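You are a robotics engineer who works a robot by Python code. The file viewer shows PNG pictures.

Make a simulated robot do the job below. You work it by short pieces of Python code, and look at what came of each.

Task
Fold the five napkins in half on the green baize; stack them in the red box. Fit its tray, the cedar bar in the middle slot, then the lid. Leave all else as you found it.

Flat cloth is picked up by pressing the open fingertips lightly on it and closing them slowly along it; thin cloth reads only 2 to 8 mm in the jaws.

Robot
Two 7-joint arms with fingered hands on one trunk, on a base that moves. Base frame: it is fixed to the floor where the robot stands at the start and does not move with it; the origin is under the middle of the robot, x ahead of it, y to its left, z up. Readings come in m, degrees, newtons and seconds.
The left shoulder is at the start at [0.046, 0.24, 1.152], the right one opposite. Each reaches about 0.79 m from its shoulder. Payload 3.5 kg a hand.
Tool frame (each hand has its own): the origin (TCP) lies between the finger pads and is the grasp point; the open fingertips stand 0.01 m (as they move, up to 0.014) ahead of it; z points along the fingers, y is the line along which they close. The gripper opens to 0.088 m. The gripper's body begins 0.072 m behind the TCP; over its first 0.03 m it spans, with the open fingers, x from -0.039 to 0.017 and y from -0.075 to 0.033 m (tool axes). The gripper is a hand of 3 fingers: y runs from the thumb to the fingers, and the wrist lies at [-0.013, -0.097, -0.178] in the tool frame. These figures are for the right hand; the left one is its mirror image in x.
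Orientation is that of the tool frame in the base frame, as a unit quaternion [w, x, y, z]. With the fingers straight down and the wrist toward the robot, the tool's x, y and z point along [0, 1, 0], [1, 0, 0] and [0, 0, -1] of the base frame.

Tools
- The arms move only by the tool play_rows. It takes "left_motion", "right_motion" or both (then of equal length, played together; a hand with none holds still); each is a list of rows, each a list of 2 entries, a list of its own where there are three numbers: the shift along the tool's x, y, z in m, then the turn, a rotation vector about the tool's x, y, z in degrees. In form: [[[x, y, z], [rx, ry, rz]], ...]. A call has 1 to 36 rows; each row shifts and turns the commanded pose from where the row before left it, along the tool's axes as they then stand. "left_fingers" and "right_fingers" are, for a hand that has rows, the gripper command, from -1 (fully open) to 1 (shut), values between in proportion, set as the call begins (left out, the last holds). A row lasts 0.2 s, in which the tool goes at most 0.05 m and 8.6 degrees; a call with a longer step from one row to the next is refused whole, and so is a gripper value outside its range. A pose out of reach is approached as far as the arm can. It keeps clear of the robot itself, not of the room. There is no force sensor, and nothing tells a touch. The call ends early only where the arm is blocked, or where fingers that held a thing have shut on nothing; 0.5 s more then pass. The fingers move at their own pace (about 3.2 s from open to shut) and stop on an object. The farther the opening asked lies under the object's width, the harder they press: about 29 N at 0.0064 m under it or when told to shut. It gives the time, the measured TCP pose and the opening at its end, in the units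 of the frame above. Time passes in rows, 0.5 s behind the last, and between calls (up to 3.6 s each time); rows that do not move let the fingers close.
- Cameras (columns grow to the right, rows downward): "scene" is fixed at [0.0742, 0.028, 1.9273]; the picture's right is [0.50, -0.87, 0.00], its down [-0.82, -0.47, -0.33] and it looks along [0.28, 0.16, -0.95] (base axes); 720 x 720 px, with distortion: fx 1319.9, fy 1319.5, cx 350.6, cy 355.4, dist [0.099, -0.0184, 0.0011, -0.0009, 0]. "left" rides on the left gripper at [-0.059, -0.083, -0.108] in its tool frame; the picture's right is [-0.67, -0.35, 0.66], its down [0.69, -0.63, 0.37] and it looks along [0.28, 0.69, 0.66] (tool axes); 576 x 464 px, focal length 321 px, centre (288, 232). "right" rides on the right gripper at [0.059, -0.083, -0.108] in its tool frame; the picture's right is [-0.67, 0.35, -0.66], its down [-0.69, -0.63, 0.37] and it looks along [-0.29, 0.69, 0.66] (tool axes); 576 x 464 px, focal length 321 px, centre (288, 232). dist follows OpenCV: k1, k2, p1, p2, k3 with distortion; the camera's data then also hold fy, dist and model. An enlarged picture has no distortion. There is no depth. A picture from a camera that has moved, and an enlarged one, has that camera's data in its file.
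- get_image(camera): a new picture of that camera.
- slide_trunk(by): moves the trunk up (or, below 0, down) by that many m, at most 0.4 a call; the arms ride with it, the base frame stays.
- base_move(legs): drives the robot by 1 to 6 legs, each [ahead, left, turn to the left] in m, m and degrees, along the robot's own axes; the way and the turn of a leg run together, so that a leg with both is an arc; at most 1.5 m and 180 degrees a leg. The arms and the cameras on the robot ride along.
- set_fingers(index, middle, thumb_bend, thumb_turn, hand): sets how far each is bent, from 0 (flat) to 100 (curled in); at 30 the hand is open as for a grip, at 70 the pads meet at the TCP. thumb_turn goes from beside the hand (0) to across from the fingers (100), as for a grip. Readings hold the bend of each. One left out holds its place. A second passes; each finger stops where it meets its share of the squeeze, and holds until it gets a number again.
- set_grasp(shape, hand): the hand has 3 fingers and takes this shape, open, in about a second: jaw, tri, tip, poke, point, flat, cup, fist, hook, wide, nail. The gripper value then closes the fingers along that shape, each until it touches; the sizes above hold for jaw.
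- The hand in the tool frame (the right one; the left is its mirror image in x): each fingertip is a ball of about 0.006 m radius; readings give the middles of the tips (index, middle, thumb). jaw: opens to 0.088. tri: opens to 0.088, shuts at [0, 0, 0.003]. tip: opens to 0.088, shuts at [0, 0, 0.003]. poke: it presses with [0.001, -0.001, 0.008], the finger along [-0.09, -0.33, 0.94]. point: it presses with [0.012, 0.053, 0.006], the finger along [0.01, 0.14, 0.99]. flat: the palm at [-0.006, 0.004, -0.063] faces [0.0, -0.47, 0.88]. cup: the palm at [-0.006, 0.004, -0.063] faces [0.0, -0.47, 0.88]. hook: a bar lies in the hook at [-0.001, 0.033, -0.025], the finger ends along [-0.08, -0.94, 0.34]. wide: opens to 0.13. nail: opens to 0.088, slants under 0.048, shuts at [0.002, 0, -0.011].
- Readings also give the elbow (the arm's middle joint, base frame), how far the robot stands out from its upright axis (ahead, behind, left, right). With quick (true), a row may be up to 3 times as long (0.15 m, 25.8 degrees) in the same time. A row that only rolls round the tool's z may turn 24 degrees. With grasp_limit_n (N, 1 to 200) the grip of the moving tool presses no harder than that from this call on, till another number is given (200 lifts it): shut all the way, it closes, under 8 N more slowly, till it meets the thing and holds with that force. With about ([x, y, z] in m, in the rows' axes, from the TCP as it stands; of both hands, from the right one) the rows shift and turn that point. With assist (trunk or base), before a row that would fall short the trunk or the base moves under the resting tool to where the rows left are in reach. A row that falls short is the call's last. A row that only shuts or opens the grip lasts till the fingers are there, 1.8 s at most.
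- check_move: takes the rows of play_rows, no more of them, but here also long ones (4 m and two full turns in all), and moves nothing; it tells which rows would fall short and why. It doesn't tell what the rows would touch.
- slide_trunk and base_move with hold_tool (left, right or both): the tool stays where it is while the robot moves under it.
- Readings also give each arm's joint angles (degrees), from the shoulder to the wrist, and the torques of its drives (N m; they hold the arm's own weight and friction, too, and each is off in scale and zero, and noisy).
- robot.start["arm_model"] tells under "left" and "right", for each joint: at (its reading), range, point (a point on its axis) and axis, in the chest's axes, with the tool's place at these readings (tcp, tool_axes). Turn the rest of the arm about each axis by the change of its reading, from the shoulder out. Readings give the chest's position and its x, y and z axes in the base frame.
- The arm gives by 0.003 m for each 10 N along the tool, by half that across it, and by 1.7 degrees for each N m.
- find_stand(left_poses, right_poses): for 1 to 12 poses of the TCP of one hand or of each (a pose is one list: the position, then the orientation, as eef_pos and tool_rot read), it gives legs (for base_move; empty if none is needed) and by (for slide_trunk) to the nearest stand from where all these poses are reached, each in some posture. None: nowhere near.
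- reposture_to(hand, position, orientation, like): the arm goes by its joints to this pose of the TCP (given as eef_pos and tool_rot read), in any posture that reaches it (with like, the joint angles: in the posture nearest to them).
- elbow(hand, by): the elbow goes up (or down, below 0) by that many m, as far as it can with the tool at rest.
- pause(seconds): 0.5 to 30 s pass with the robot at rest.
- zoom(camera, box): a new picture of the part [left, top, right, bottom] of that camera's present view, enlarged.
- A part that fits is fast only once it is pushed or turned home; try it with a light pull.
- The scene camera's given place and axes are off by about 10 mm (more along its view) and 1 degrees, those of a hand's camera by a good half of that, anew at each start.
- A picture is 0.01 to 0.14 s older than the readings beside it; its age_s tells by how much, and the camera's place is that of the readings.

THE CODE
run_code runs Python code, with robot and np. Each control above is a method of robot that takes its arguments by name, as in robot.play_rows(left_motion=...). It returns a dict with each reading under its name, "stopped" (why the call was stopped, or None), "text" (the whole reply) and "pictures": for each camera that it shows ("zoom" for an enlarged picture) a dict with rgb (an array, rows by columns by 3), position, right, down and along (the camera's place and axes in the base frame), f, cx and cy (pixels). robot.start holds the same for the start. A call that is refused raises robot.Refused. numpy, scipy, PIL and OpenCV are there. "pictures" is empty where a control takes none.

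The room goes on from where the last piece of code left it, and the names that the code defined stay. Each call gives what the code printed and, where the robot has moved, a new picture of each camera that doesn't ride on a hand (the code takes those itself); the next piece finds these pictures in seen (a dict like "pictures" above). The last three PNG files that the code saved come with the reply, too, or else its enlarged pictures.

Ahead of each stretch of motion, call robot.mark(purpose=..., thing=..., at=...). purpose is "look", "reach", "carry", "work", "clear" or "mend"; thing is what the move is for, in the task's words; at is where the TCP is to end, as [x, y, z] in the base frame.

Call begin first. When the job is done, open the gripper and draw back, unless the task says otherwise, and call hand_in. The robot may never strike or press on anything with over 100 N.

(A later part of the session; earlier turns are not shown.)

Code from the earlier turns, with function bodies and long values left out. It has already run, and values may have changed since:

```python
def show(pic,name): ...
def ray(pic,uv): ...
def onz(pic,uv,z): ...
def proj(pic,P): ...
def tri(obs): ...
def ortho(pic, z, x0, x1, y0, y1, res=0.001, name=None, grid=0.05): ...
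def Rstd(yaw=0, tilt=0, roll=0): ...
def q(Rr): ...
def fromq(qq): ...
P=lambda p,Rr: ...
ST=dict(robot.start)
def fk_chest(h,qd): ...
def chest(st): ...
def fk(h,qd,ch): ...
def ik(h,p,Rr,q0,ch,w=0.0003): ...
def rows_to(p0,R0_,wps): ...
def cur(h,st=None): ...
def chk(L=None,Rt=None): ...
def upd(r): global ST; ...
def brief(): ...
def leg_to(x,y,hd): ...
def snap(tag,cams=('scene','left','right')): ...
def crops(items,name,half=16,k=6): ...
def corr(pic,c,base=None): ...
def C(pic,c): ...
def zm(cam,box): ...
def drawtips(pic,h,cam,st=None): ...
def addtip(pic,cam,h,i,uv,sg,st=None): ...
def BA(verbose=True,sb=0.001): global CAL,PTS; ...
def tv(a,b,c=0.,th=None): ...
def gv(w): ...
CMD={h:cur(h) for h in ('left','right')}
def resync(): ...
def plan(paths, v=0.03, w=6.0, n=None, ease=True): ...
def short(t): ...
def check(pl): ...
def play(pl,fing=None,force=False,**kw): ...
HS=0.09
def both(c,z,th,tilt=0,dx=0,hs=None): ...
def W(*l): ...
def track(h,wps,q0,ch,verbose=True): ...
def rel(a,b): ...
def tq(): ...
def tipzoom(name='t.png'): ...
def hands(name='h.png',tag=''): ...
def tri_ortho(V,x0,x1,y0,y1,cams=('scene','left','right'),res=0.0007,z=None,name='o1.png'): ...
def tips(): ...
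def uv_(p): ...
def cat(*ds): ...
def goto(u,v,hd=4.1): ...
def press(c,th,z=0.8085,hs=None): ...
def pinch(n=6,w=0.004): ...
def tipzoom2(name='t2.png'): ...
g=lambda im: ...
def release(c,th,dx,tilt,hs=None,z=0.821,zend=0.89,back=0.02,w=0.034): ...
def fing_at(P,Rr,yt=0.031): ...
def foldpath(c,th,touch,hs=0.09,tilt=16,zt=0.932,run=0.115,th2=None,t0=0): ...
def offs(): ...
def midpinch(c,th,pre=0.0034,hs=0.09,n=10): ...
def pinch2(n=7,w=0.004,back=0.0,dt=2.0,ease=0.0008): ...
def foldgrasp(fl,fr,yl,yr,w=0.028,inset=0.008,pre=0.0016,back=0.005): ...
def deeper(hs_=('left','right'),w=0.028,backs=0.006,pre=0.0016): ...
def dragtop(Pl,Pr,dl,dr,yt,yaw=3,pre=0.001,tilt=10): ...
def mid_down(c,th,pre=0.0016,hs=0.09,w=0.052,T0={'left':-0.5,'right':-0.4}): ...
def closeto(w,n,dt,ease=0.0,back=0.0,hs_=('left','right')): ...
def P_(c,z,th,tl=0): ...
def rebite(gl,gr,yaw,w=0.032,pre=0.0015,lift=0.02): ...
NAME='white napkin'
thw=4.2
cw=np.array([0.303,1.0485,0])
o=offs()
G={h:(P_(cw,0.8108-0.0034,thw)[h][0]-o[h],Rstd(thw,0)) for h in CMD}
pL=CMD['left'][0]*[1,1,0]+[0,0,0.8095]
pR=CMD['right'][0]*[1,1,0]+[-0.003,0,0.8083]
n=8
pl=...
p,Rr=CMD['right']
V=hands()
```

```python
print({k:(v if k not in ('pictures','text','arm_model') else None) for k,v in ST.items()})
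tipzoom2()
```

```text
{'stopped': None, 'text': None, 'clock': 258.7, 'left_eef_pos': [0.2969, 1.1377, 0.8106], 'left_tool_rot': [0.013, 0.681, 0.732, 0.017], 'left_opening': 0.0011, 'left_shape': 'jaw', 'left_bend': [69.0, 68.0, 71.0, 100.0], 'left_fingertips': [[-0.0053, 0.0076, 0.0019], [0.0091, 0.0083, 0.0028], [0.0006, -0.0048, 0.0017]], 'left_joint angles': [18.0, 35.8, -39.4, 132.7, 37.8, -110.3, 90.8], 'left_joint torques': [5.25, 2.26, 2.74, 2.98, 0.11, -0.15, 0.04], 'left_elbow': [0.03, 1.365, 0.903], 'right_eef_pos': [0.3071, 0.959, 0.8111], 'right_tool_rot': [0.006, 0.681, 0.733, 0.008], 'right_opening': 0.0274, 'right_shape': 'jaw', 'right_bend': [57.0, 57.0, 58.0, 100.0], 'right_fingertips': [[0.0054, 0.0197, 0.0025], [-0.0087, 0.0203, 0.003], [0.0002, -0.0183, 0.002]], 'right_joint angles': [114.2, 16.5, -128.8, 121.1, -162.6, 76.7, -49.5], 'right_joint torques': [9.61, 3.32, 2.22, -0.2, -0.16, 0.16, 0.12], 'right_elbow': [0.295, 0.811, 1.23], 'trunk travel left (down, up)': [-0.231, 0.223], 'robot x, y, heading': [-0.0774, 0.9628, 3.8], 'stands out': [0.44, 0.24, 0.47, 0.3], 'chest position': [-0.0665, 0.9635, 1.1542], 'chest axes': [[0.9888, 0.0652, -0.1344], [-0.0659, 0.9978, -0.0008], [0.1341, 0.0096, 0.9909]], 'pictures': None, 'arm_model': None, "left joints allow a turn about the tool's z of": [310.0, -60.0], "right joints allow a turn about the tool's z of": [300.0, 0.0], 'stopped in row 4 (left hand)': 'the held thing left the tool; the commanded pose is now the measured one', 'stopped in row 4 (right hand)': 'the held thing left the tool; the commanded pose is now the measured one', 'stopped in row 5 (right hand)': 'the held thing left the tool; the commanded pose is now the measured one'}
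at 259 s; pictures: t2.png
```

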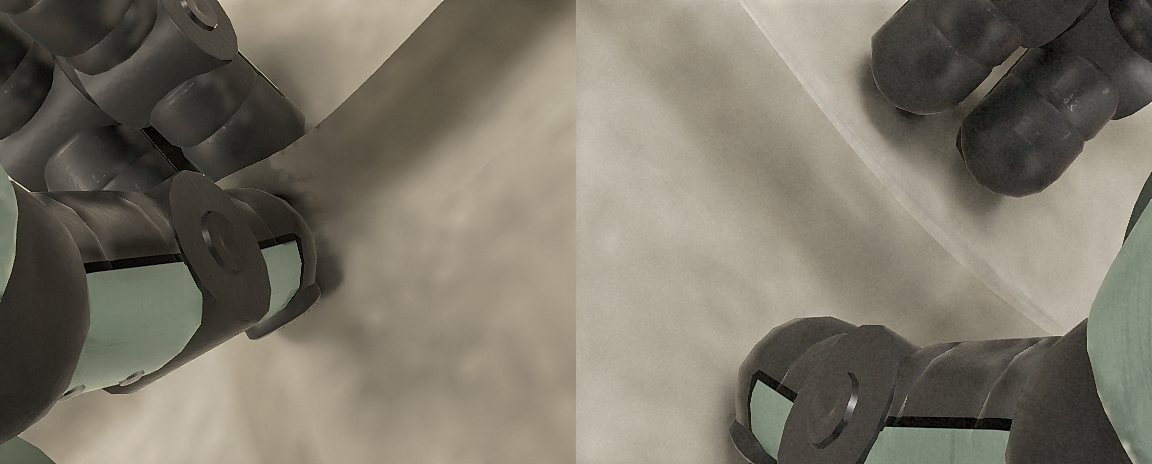

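```python
V=hands('h.png')
print(CMD, HS)
```

```text
{'left': (array([0.2973, 1.1381, 0.81  ]), Rotation.from_matrix(array([[-0.0732,  0.9963,  0.0452],
                            [ 0.9973,  0.0732,  0.0033],
                            [ 0.    ,  0.0454, -0.999 ]]))), 'right': (array([0.3076, 0.9594, 0.8105]), Rotation.from_matrix(array([[-0.0732,  0.9971,  0.0226],
                            [ 0.9973,  0.0732,  0.0017],
                            [ 0.    ,  0.0227, -0.9997]])))} 0.09
at 259 s; pictures: h.png
```

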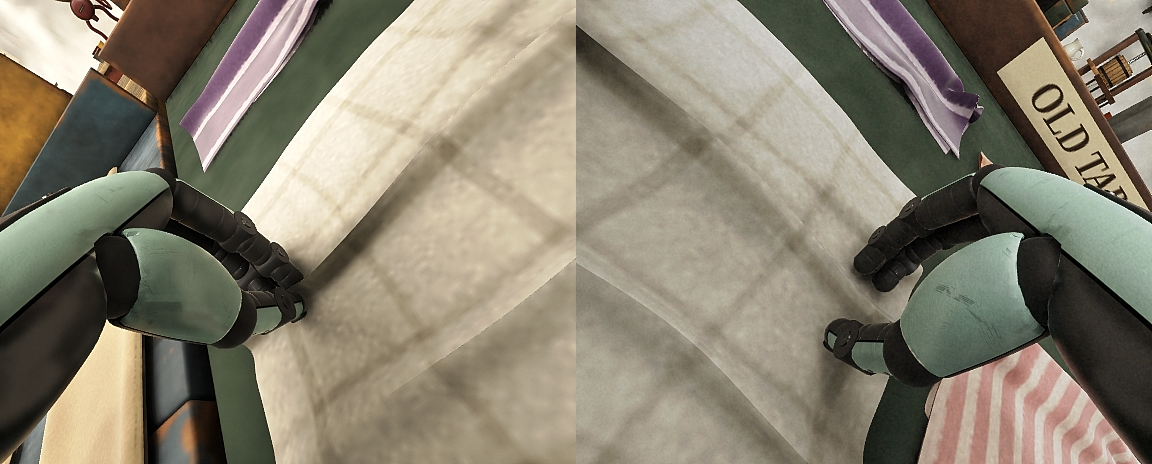

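```python
robot.mark(purpose='reach',thing='white napkin',at=[0.308,0.959,0.812])
closeto(0.004,7,1.2,ease=0.0009,hs_=('right',));tq();tipzoom2()
```

```text
right at [0.3073 0.9594 0.812 ] err mm [-0.3  0.   0.6] deg [ 0.1 -0.1 -0.1] open 0.0274 rows 7
L [[-0.0053, 0.0076, 0.0019], [0.0091, 0.0078, 0.0035], [0.0006, -0.0048, 0.0017]] [69.0, 69.0, 71.0, 100.0] 
R [[0.0054, 0.0197, 0.0025], [-0.0087, 0.0203, 0.003], [0.0001, -0.02, 0.003]] [57.0, 57.0, 58.0, 100.0]
tq L [4.97, 2.72, 2.16, 2.43, 0.05, -0.06, 0.05] R [8.92, 3.61, 2.26, 1.39, 0.26, -0.18, 0.01]
at 260 s; pictures: scene, t2.png
```

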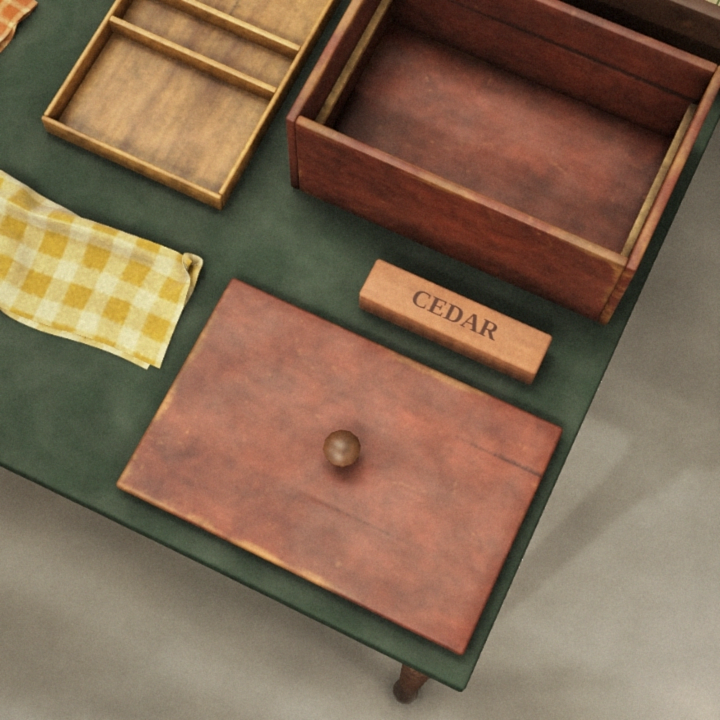

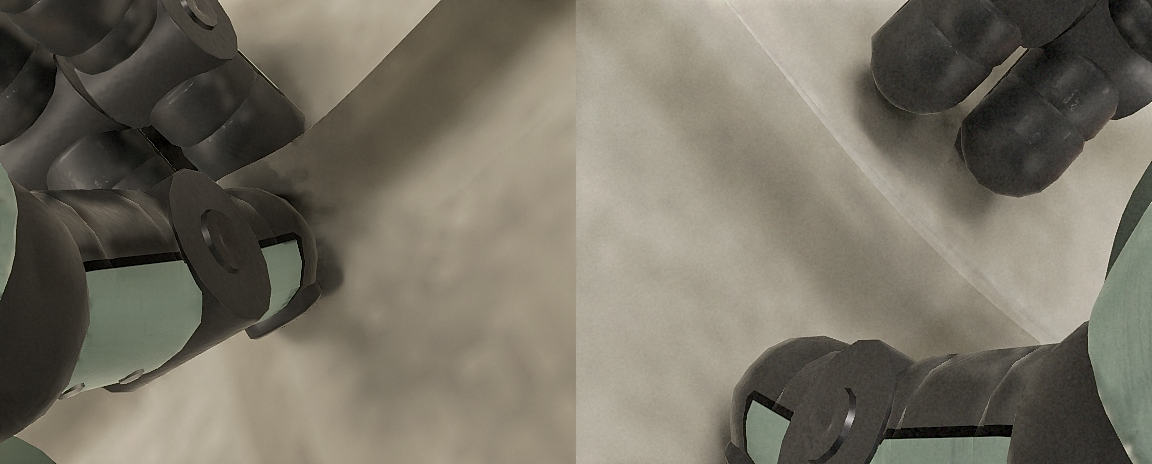

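```python
robot.mark(purpose='mend',thing='white napkin',at=[0.311,0.959,0.811])
h='right';p0=CMD[h][0].copy();Rr=Rstd(4.2,-0.8)
play({h:[(p0+[0,0,0.006],CMD[h][1]),(p0+[0.001,0,0.011],Rr),(p0+[0.003,0,0.012],Rr),(p0+[0.003,0,0.008],Rr)]},fing=gv(0.036))
o=offs()
play(plan({h:[(np.array([0.3105,0.9594,0.811-0.0016])-o[h],Rr)]},v=0.007));tq();tips()
tipzoom2()
```

```text
right at [0.3104 0.959  0.8189] err mm [-0.2 -0.4 -0.5] deg [-0.1 -0.6 -0.1] open 0.0357 rows 4
right at [0.3099 0.9595 0.8116] err mm [-0.8 -0.3  1.7] deg [-0.  -0.5 -0.1] open 0.0357 rows 2
tq L [5.25, 2.92, 2.09, 2.8, 0.1, 0.0, 0.04] R [8.94, 4.01, 2.38, -0.25, 0.1, -0.05, 0.02]
L [[-0.0053, 0.0076, 0.0019], [0.0091, 0.0078, 0.0035], [0.0006, -0.0048, 0.0017]] [69.0, 69.0, 71.0, 100.0] 
R [[0.0056, 0.0243, 0.0037], [-0.0092, 0.0237, 0.0031], [-0.0008, -0.0256, 0.0027]] [54.0, 54.0, 54.0, 100.0]
at 262 s; pictures: scene, t2.png
```

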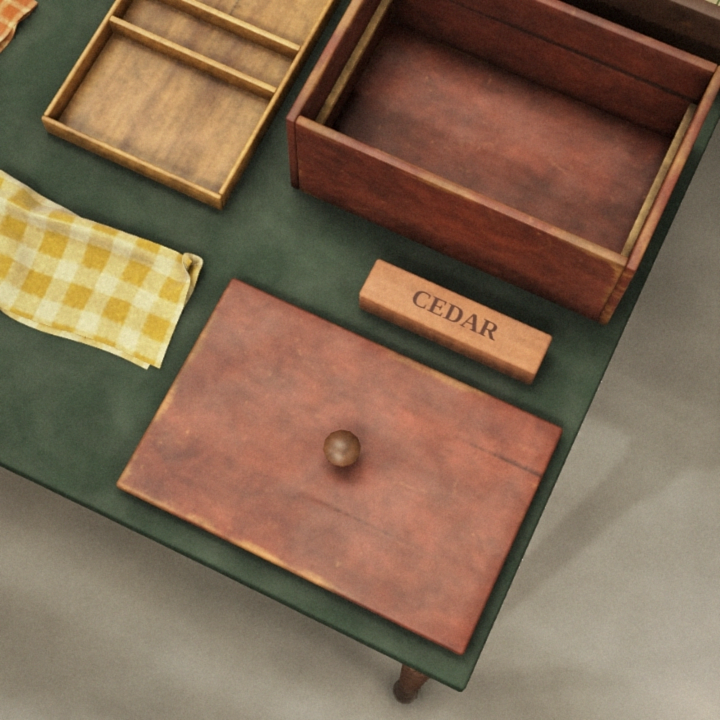

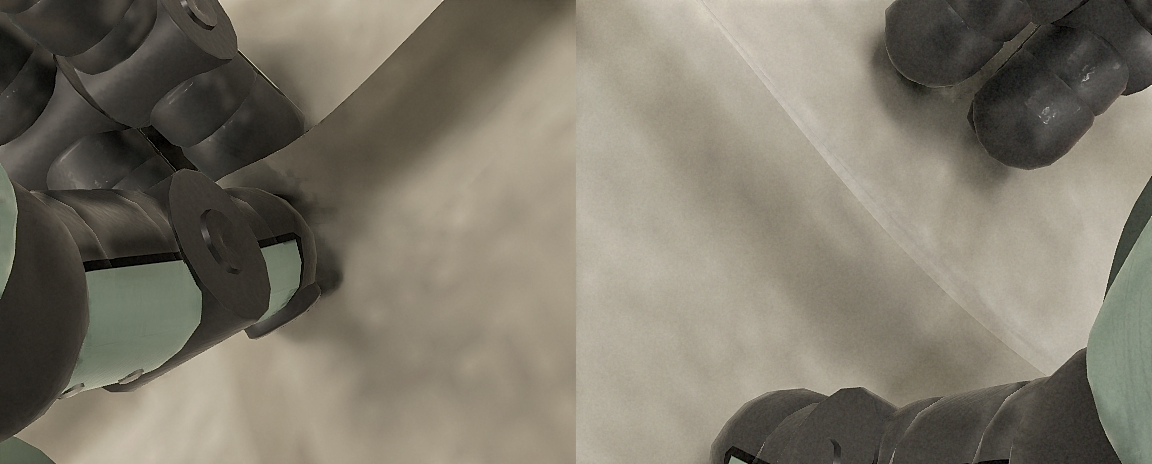

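```python
robot.mark(purpose='reach',thing='white napkin',at=[0.310,0.959,0.811])
closeto(0.004,8,2.0,ease=0.0007,hs_=('right',));tq();tipzoom2()
```

```text
right at [0.3104 0.96   0.811 ] err mm [-0.3  0.2  0.4] deg [ 0.1 -0.2  0.1] open 0.0046 rows 8
L [[-0.0053, 0.0076, 0.0019], [0.0091, 0.0078, 0.0035], [0.0006, -0.0048, 0.0017]] [69.0, 69.0, 70.0, 100.0] 
R [[0.0047, 0.0034, 0.0023], [-0.0102, 0.0022, 0.0011], [0.0011, -0.0033, -0.0011]] [72.0, 72.0, 66.0, 100.0]
tq L [5.23, 2.72, 2.27, 2.83, 0.08, -0.07, 0.02] R [10.14, 3.97, 2.63, 0.36, 0.2, 0.09, 0.03]
at 264 s; pictures: scene, t2.png
```

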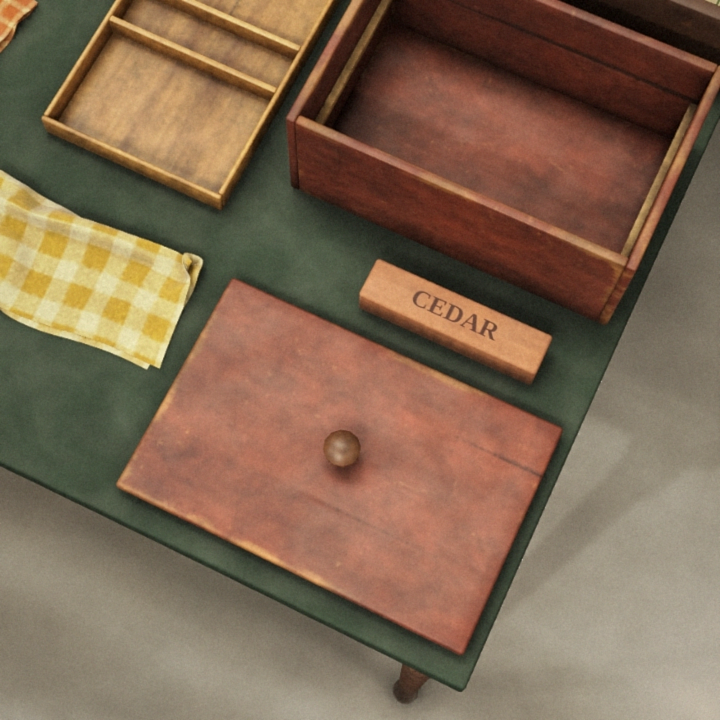

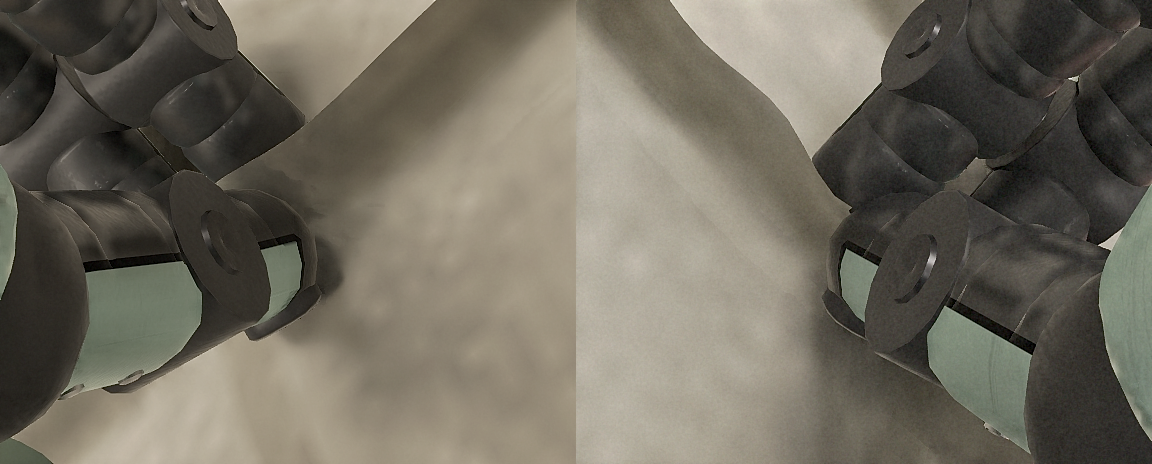

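```python
robot.mark(purpose='work',thing='white napkin',at=[0.297,1.138,0.87])
cw=(CMD['left'][0]+CMD['right'][0])/2;d=CMD['left'][0]-CMD['right'][0];hsw=np.linalg.norm(d[:2])/2;thw=np.degrees(np.arctan2(-d[0],d[1]));print(cw,hsw,thw)
play(plan(W(both(cw,0.83,thw,0,0,hsw),both(cw,0.87,thw,4,-0.004,hsw+0.0005)),v=0.016,w=4));tips()
V=hands('h.png');tipzoom2()
```

```text
[0.304  1.049  0.8103] 0.08940141218124008 4.297940779945616
left at [0.2928 1.138  0.8696] err mm [-0.5 -0.3 -0.4] deg [-0.2 -0.1 -0.3] open 0.0004 rows 5
right at [0.3062 0.9583 0.8697] err mm [-0.5 -0.7 -0.3] deg [-0.  -0.3 -0. ] open 0.0 rows 5
L [[-0.0053, 0.0076, 0.0019], [0.0091, 0.0078, 0.0035], [-0.0004, -0.0054, 0.0032]] [70.0, 69.0, 70.0, 100.0] 
R [[0.0046, 0.0012, 0.0031], [-0.0097, 0.0012, 0.0035], [-0.0007, -0.0105, 0.0034]] [70.0, 72.0, 68.0, 100.0]
at 266 s; pictures: scene, h.png, t2.png
```

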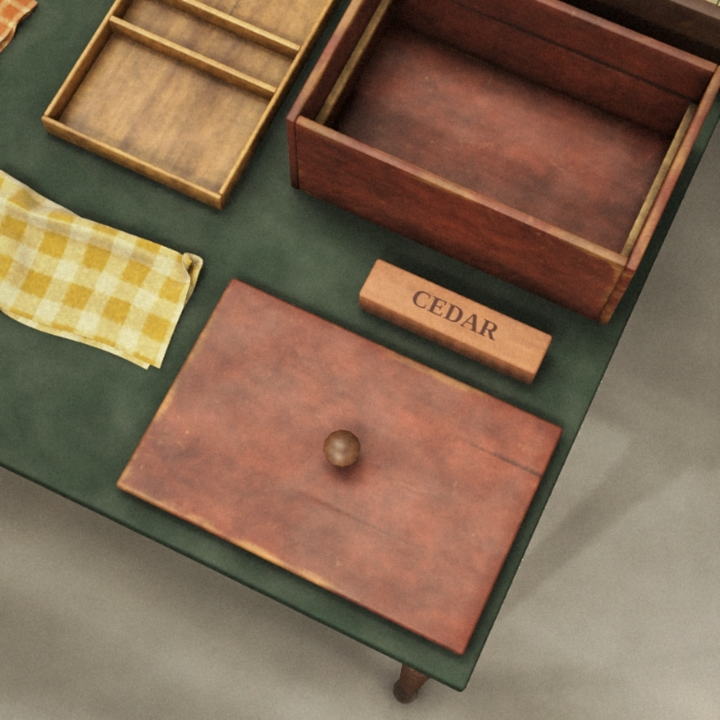

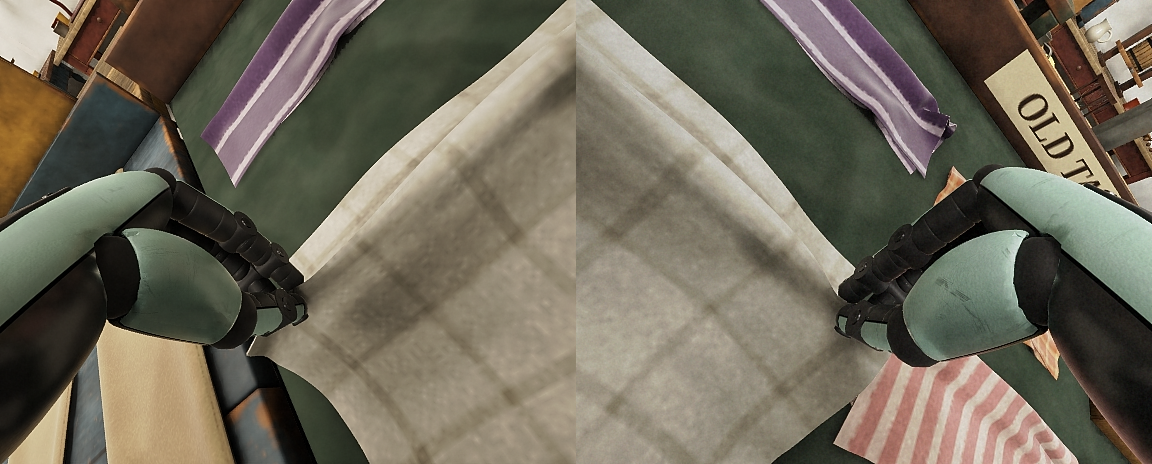

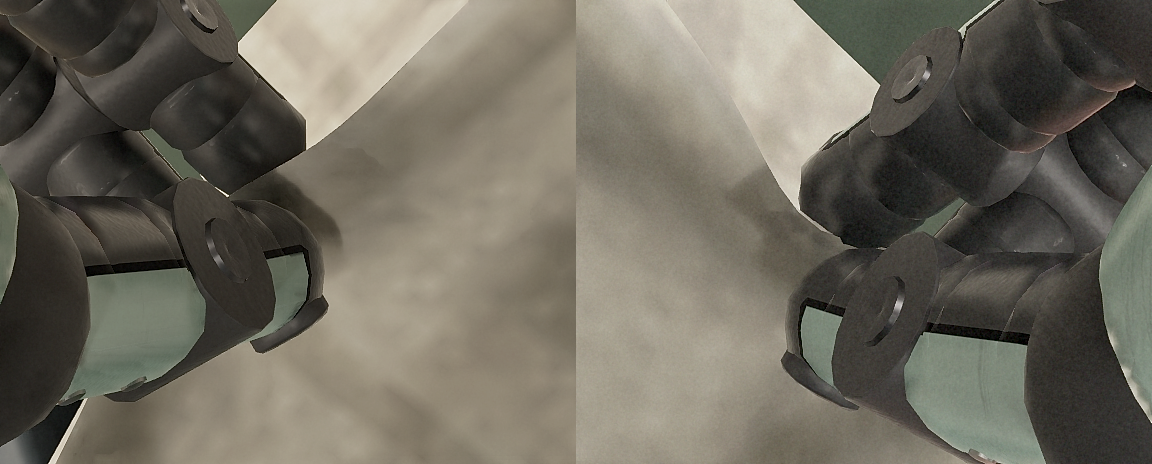

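```python
robot.mark(purpose='work',thing='white napkin',at=[0.262,1.136,0.955])
up=W(both(cw,0.915,thw,11,-0.018,hsw+0.001),both(cw,0.957,thw,18,-0.036,hsw+0.0015))
pl=plan(up,v=0.018,w=4);print(check(pl))
play(pl);tips()
V=hands('h.png');tipzoom2()
```

```text
every row is in reach
left at [0.2605 1.1365 0.9567] err mm [-0.8 -0.4 -0.3] deg [-0.1 -0.  -0. ] open 0.0004 rows 6
right at [0.2743 0.9553 0.9561] err mm [-0.6 -0.3 -0.9] deg [ 0.3 -0.2 -0.1] open 0.0 rows 6
L [[-0.0053, 0.0076, 0.0019], [0.0091, 0.0078, 0.0035], [-0.0004, -0.0054, 0.0032]] [70.0, 69.0, 70.0, 100.0] 
R [[0.0057, 0.0017, 0.0029], [-0.0097, 0.0012, 0.0035], [-0.0011, -0.0091, 0.0031]] [70.0, 71.0, 68.0, 100.0]
at 268 s; pictures: scene, h.png, t2.png
```

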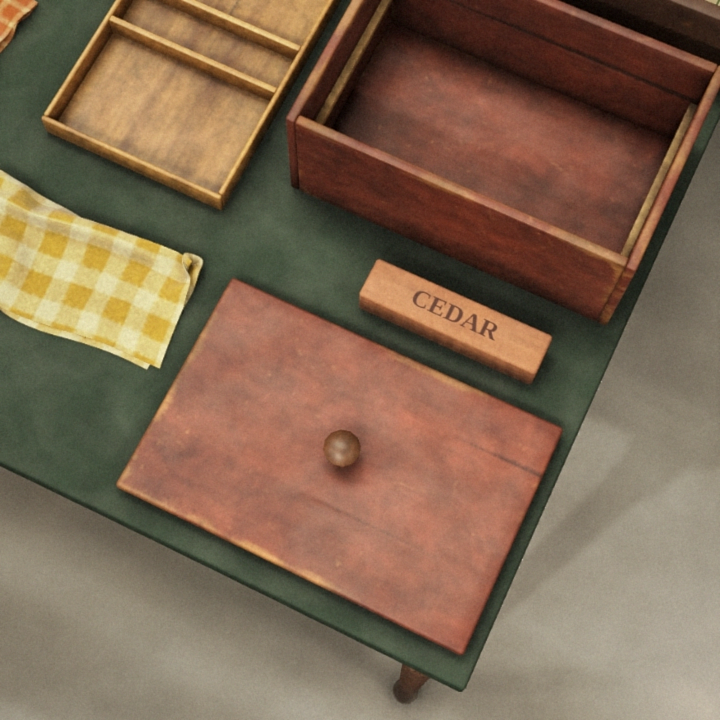

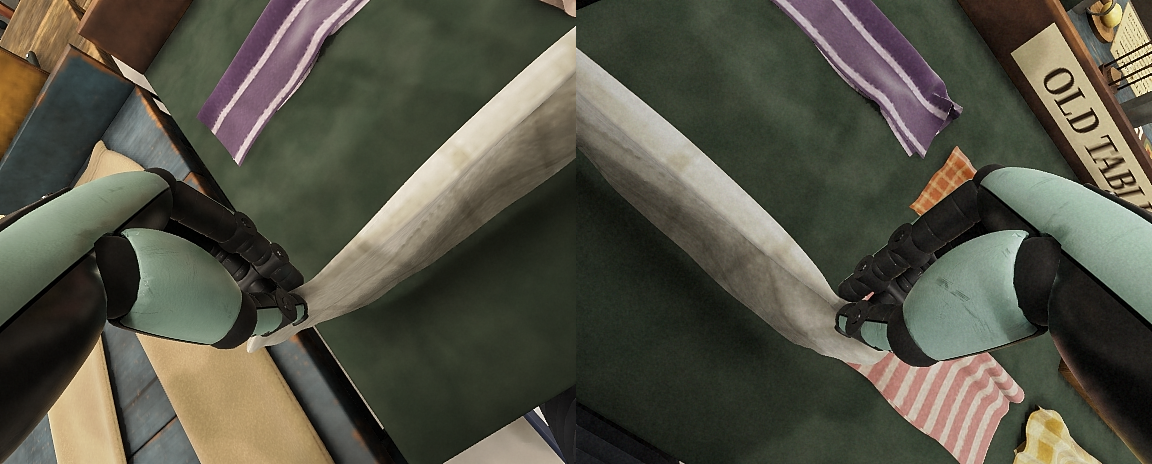

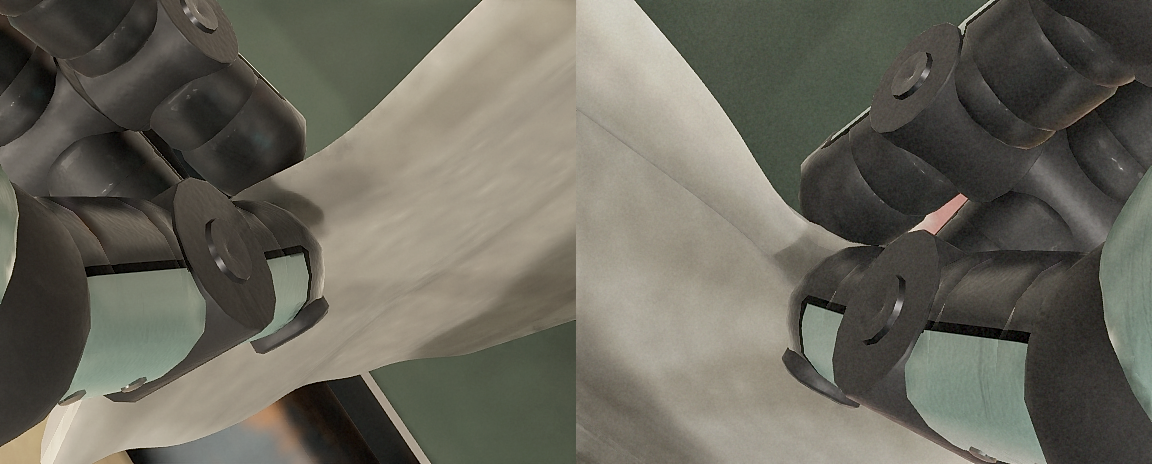

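```python
robot.mark(purpose='work',thing='white napkin',at=[0.407,1.147,0.821])
hs2=hsw+0.0015
lay=W(both(cw,0.925,thw,17,-0.006,hs2),both(cw,0.880,thw,15,0.043,hs2),both(cw,0.846,thw,15,0.081,hs2),both(cw,0.821,thw,16,0.110,hs2))
play(plan(lay,v=0.02,w=4));tips()
V1=hands('h1.png')
robot.mark(purpose='clear',thing='white napkin',at=[0.387,1.145,0.89])
release(cw,thw,0.110,16,hs=hs2,zend=0.88,back=0.012)
V=hands('h.png')
tri_ortho(V,0.22,0.48,0.88,1.23,cams=('left','right'),res=0.0006)
```

```text
left at [0.4069 1.1473 0.8203] err mm [ 0.  -0.5 -0.7] deg [ 0.2  0.  -0.2] open 0.0004 rows 12
right at [0.4212 0.9658 0.8206] err mm [ 0.7 -0.7 -0.4] deg [ 0.2 -0.1 -0.1] open 0.0 rows 12
L [[-0.0053, 0.0076, 0.0019], [0.0091, 0.0078, 0.0035], [-0.0004, -0.0054, 0.0032]] [70.0, 69.0, 70.0, 100.0] 
R [[0.0057, 0.0017, 0.0029], [-0.0097, 0.0012, 0.0035], [-0.0011, -0.0091, 0.0031]] [70.0, 71.0, 68.0, 100.0]
left at [0.395  1.1467 0.8795] err mm [ 0.1 -0.2 -0.5] deg [-0.2 -0.  -0.1] open 0.0315 rows 10
right at [0.4083 0.9649 0.8797] err mm [-0.2 -0.7 -0.3] deg [-0.1 -0.2  0.2] open 0.0312 rows 10
at 274 s; pictures: scene, h1.png, h.png, o1.png
```

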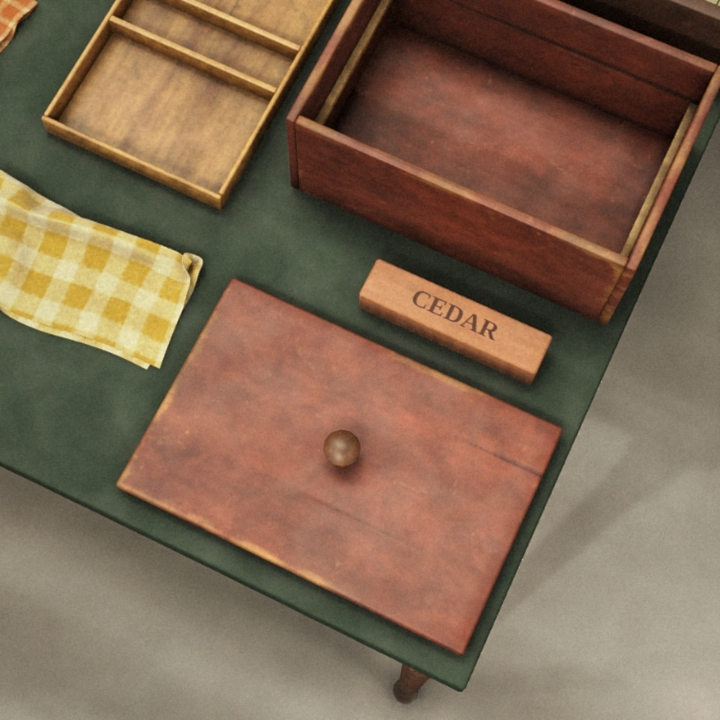

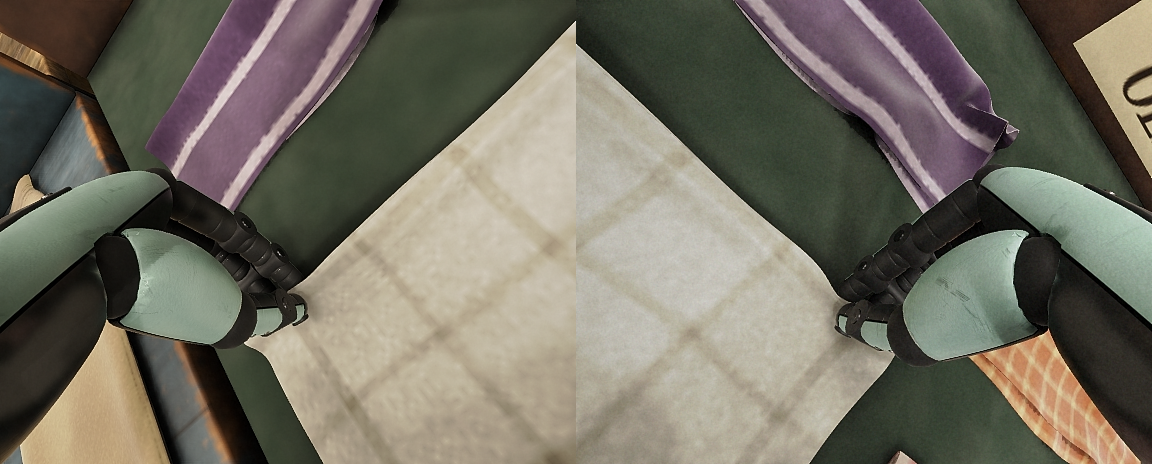

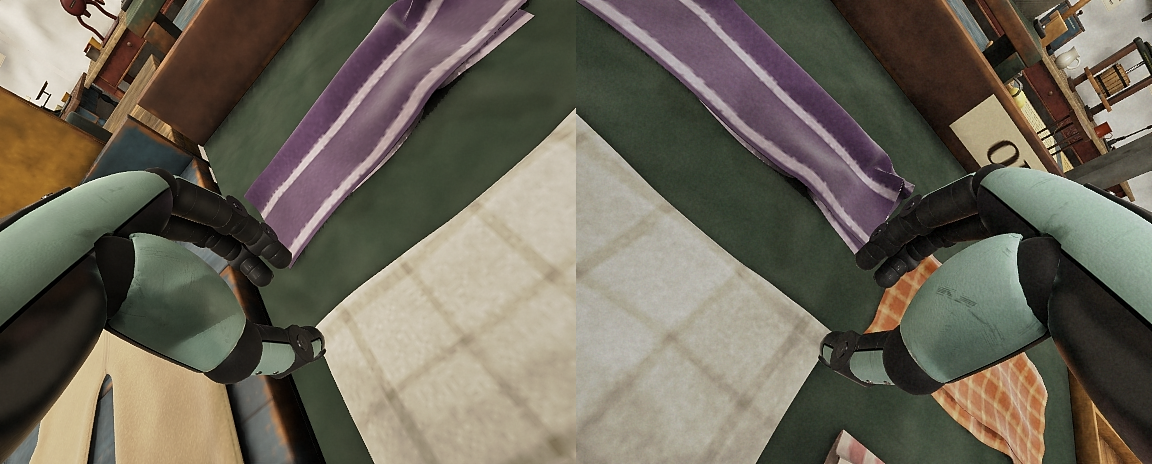

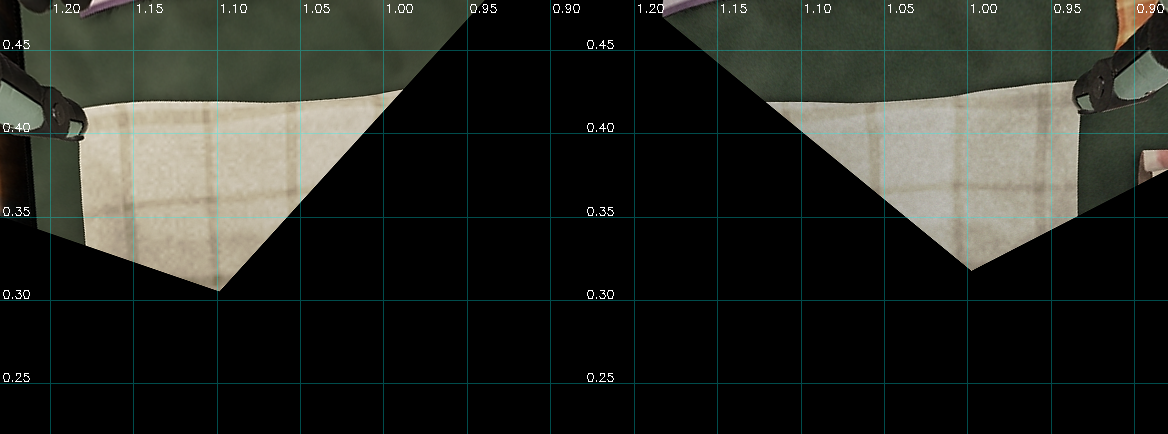

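```python
def simcam(h,p,Rr,base=None):
    pic=C(V[h],h);p0,R0_=cur(h,V['st']);D=Rr*R0_.inv()
    o=dict(pic);o['position']=p+D.apply(np.array(pic['position'])-p0)
    for k in ('right','down','along'): o[k]=D.apply(pic[k])
    return o
hem=np.array([[0.285,1.175,.803],[0.29,1.12,.803],[0.295,1.05,.803],[0.298,0.99,.803],[0.30,0.935,.803]])
for z,t,dx in [(0.88,18,0.09),(0.89,18,0.07),(0.90,20,0.06),(0.88,15,0.05),(0.88,10,0.04)]:
    B=both(cw,z,thw,t,dx,hs2)
    print(z,t,dx,[proj(simcam(h,*B[h]),hem).round(0).tolist() for h in B])
```

```text
0.88 18 0.09 [[[410.0, 480.0], [494.0, 427.0], [630.0, 346.0], [784.0, 258.0], [974.0, 154.0]], [[-481.0, 122.0], [-271.0, 238.0], [-79.0, 350.0], [44.0, 426.0], [135.0, 484.0]]]
0.89 18 0.07 [[[390.0, 437.0], [464.0, 385.0], [581.0, 308.0], [710.0, 226.0], [863.0, 133.0]], [[-351.0, 103.0], [-185.0, 207.0], [-25.0, 310.0], [80.0, 382.0], [159.0, 438.0]]]
0.9 20 0.06 [[[380.0, 409.0], [447.0, 360.0], [552.0, 287.0], [664.0, 211.0], [794.0, 127.0]], [[-271.0, 101.0], [-131.0, 193.0], [7.0, 288.0], [100.0, 355.0], [171.0, 408.0]]]
0.88 15 0.05 [[[366.0, 419.0], [439.0, 364.0], [556.0, 282.0], [686.0, 195.0], [841.0, 94.0]], [[-330.0, 61.0], [-161.0, 173.0], [-1.0, 283.0], [105.0, 359.0], [184.0, 418.0]]]
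0.88 10 0.04 [[[359.0, 415.0], [433.0, 360.0], [551.0, 276.0], [682.0, 186.0], [840.0, 82.0]], [[-330.0, 48.0], [-158.0, 163.0], [4.0, 276.0], [111.0, 354.0], [190.0, 414.0]]]
at 274 s; pictures: none, as the robot has not moved
```

```python
robot.mark(purpose='look',thing='white napkin',at=[0.347,1.143,0.885])
play(plan(W(both(cw,0.885,thw,11,0.045,hs2)),v=0.02,w=4))
V=hands('h.png')
tri_ortho(V,0.24,0.46,0.88,1.23,cams=('left','right'),res=0.0006)
```

```text
left at [0.3422 1.1424 0.8846] err mm [ 0.1 -0.6 -0.4] deg [ 0. -0.  0.] open 0.0315 rows 4
right at [0.3549 0.9617 0.8845] err mm [-0.8  0.  -0.5] deg [ 0.1 -0.1  0.2] open 0.0312 rows 4
at 276 s; pictures: scene, h.png, o1.png
```

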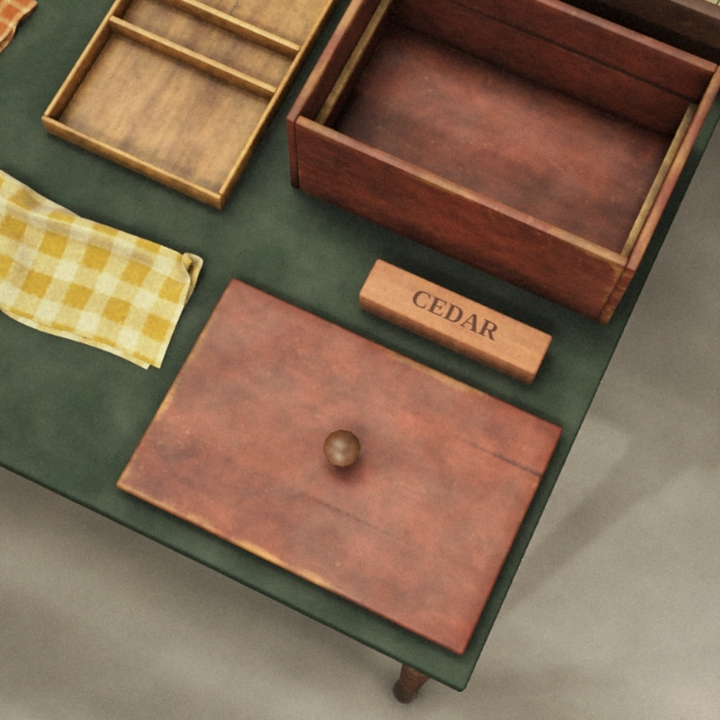

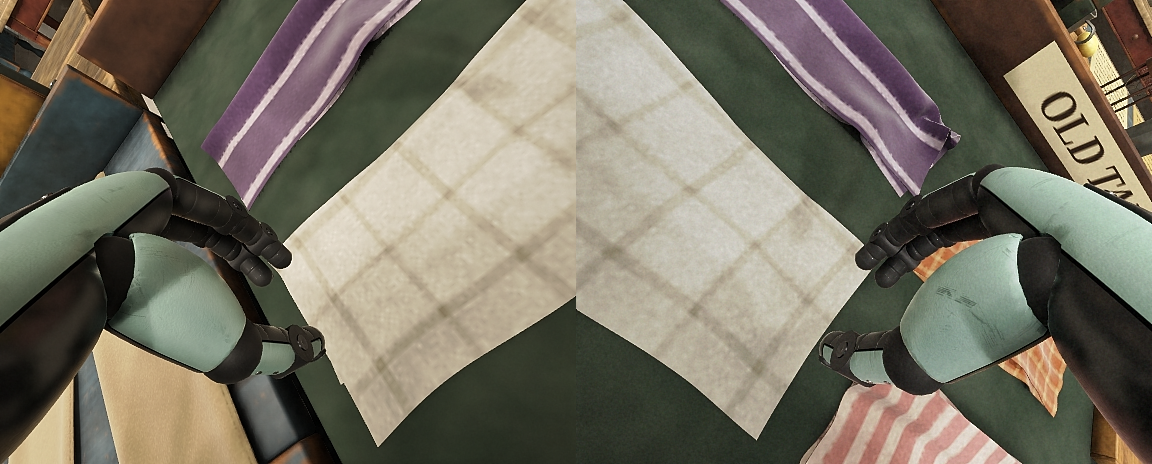

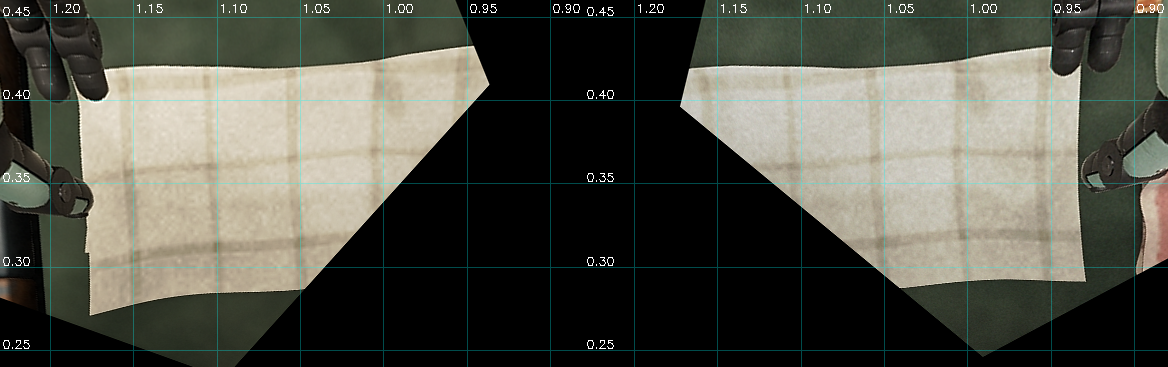

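```python
robot.mark(purpose='work',thing='white napkin',at=[0.385,1.148,0.814])
dragtop((0.374,1.146),(0.387,0.966),(0.032,0.002),(0.030,0.002),0.0216,yaw=4.2,pre=0.001,tilt=10)
V=hands('h.png')
tri_ortho(V,0.24,0.48,0.88,1.23,cams=('left','right'),res=0.0006)
```

```text
left at [0.3532 1.1447 0.8151] err mm [-0.1 -0.4  1. ] deg [-0. -0.  0.] open 0.0315 rows 6
right at [0.3674 0.9643 0.8154] err mm [ 0.2 -0.2  1.2] deg [-0.1 -0.3  0.2] open 0.0315 rows 6
tq L [7.94, 2.77, 2.66, 2.23, 0.17, 0.08, 0.04] R [10.73, 3.52, 2.97, -0.14, 0.05, 0.07, 0.1]
left at [0.3843 1.1462 0.8152] err mm [-1.  -0.9  1.1] deg [-0.1  0.1  0. ] open 0.0334 rows 5
right at [0.3965 0.9663 0.8154] err mm [-0.7 -0.2  1.2] deg [-0.1 -0.3  0.2] open 0.0331 rows 5
tq L [9.67, 3.06, 3.8, 2.38, -0.08, -0.06, 0.11] R [11.42, 3.85, 2.72, -1.58, -0.27, 0.13, 0.13]
at 279 s; pictures: scene, h.png, o1.png
```

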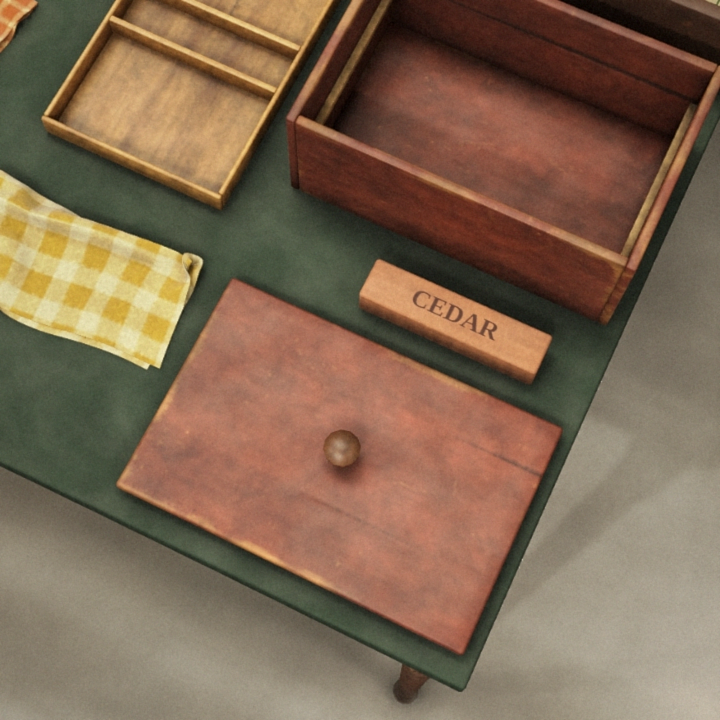

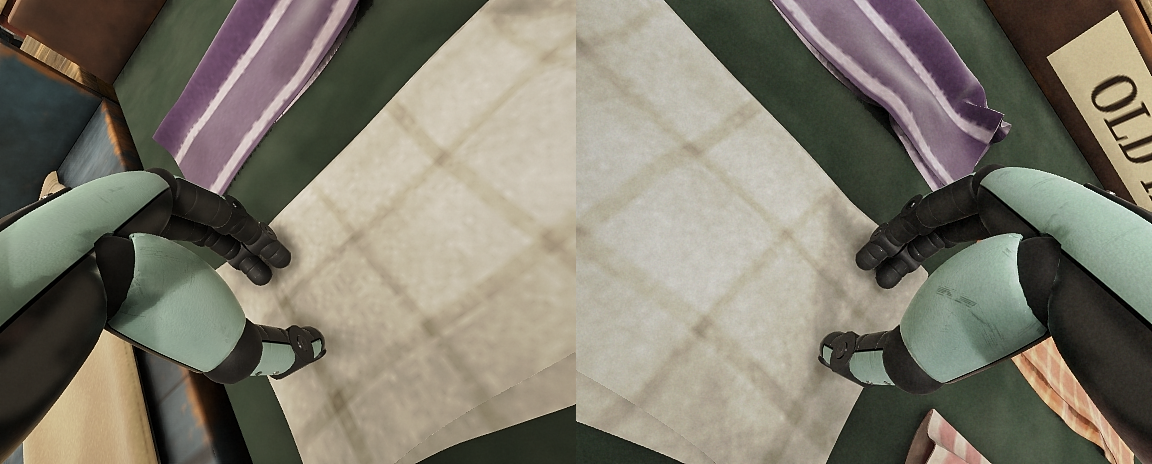

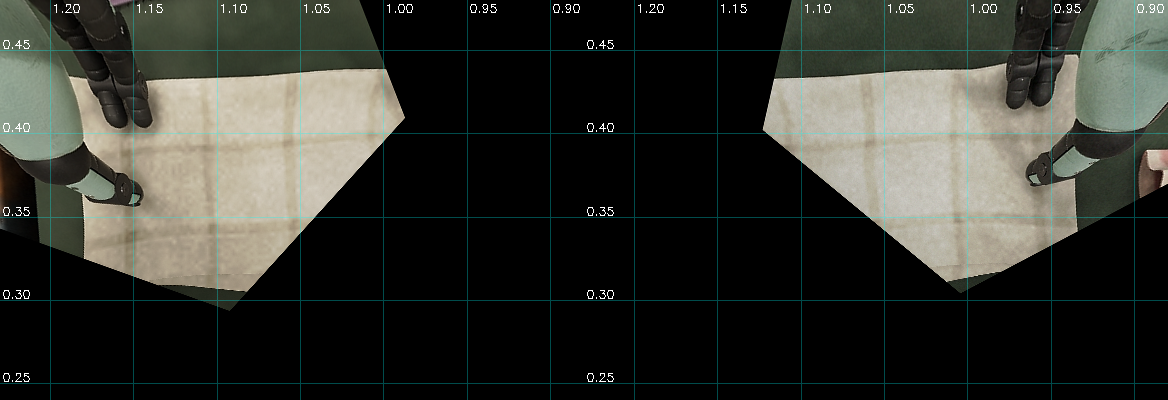

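```python
def relpose(a,b,z,tilt,hs=0.09):
    bx,by,bh=ST['robot x, y, heading']
    c=np.array([bx,by,0])+tv(a,b,0,bh)
    return both(c,z,bh,tilt,0,hs)
def test(seq):
    return check({h:[s[h] for s in seq] for h in CMD})
for b in (0.05,0.0):
  for t in (0,8,12,15):
    for a in (0.685,0.70):
        print(b,t,a,test([relpose(0.50,b,0.95,5),relpose(0.58,b,1.08,0),relpose(0.58,b,0.96,0),relpose(a,b,0.83,t)])[:330])
```

```text
0.05 0 0.685 every row is in reach
0.05 0 0.7 every row is in reach
0.05 8 0.685 every row is in reach
0.05 8 0.7 right hand would fall short: row 4 (row 4: the arm is stretched; short by 0.014 m and 1.0 degrees; the last pose is in reach with the trunk moved by -0.1 m; with assist the robot looks for a place from which the rows are in reach)
0.05 12 0.685 right hand would fall short: row 4 (row 4: the arm is stretched; short by 0.011 m and 1.0 degrees; the last pose is in reach with the trunk moved by -0.1 m; with assist the robot looks for a place from which the rows are in reach)
0.05 12 0.7 left hand would fall short: row 4 (row 4: the arm is stretched; short by 0.004 m and 0.0 degrees; the last pose is in reach with the trunk moved by -0.1 m; with assist the robot looks for a place from which the rows are in reach)
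right hand would fall short: row 4 (row 4: the arm is stretched; short by 0.025 m and 2.0 degrees; t
0.05 15 0.685 right hand would fall short: row 4 (row 4: the arm is stretched; short by 0.019 m and 2.0 degrees; the last pose is in reach with the trunk moved by -0.15 m; with assist the robot looks for a place from which the rows are in reach)
0.05 15 0.7 left hand would fall short: row 4 (row 4: the arm is stretched; short by 0.011 m and 1.0 degrees; the last pose is in reach with the trunk moved by -0.1 m; with assist the robot looks for a place from which the rows are in reach)
right hand would fall short: row 4 (row 4: the arm is stretched; short by 0.032 m and 3.0 degrees; t
0.0 0 0.685 every row is in reach
0.0 0 0.7 every row is in reach
0.0 8 0.685 every row is in reach
0.0 8 0.7 every row is in reach
0.0 12 0.685 every row is in reach
0.0 12 0.7 left hand would fall short: row 4 (row 4: the arm is stretched; short by 0.012 m and 1.0 degrees; the last pose is in reach with the trunk moved by -0.1 m; with assist the robot looks for a place from which the rows are in reach)
right hand would fall short: row 4 (row 4: joint 7 at its end (1 is at the shoulder); short by 0.011
0.0 15 0.685 left hand would fall short: row 4 (row 4: the arm is stretched; short by 0.007 m and 1.0 degrees; the last pose is in reach with the trunk moved by -0.1 m; with assist the robot looks for a place from which the rows are in reach)
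right hand would fall short: row 4 (row 4: joint 7 at its end (1 is at the shoulder); short by 0.006
0.0 15 0.7 left hand would fall short: row 4 (row 4: the arm is stretched; short by 0.02 m and 2.0 degrees; the last pose is in reach with the trunk moved by -0.15 m; with assist the robot looks for a place from which the rows are in reach)
right hand would fall short: row 4 (row 4: joint 7 at its end (1 is at the shoulder); short by 0.019
at 279 s; pictures: scene
```

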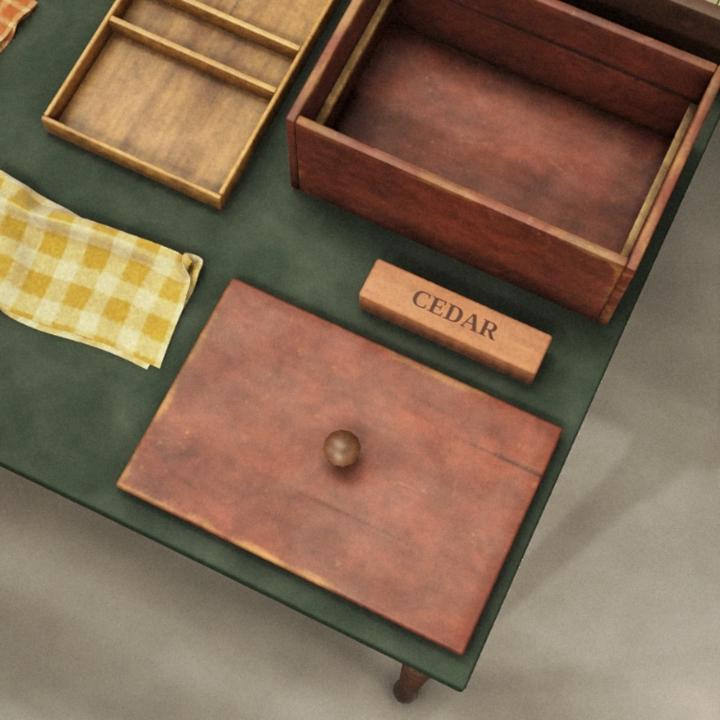

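```python
def hover(fl,fr,yl,yr,z=0.838,inset=0.003):
    return {'left':(np.r_[fl,z]-tv(inset,0,0,yl),Rstd(yl,-1)),'right':(np.r_[fr,z]-tv(inset,0,0,yr),Rstd(yr,-0.7))}
robot.mark(purpose='reach',thing='white napkin',at=[0.429,1.148,0.838])
U0={h:(CMD[h][0]+[0.001,0,0.012],CMD[h][1]) for h in CMD}
play({h:[U0[h]] for h in CMD})
play(plan(W(hover((0.432,1.148),(0.444,0.968),3,5,z=0.84)),v=0.016,w=4),fing=gv(0.016));tips()
V=hands('h.png')
tri_ortho(V,0.33,0.50,0.90,1.22,cams=('left','right'),res=0.0005,z=0.804)
```

```text
left at [0.3859 1.1463 0.8259] err mm [-0.4 -0.8 -0.2] deg [-0.1  0.2  0. ] open 0.0331 rows 1
right at [0.398  0.9659 0.8267] err mm [-0.2 -0.6  0.5] deg [-0.1 -0.1  0.2] open 0.0342 rows 1
left at [0.4289 1.1476 0.8395] err mm [-0.1 -0.2 -0.5] deg [ 0.1  0.2 -0.1] open 0.0152 rows 4
right at [0.4413 0.9674 0.8397] err mm [ 0.3 -0.3 -0.3] deg [-0.1 -0.  -0.2] open 0.0156 rows 4
L [[-0.0056, 0.0141, 0.004], [0.0094, 0.0142, 0.0031], [-0.0002, -0.0151, 0.003]] [62.0, 63.0, 63.0, 100.0] 
R [[0.0057, 0.0138, 0.0042], [-0.0097, 0.0148, 0.0041], [0.0005, -0.0149, 0.0017]] [62.0, 62.0, 62.0, 100.0]
at 281 s; pictures: scene, h.png, o1.png
```

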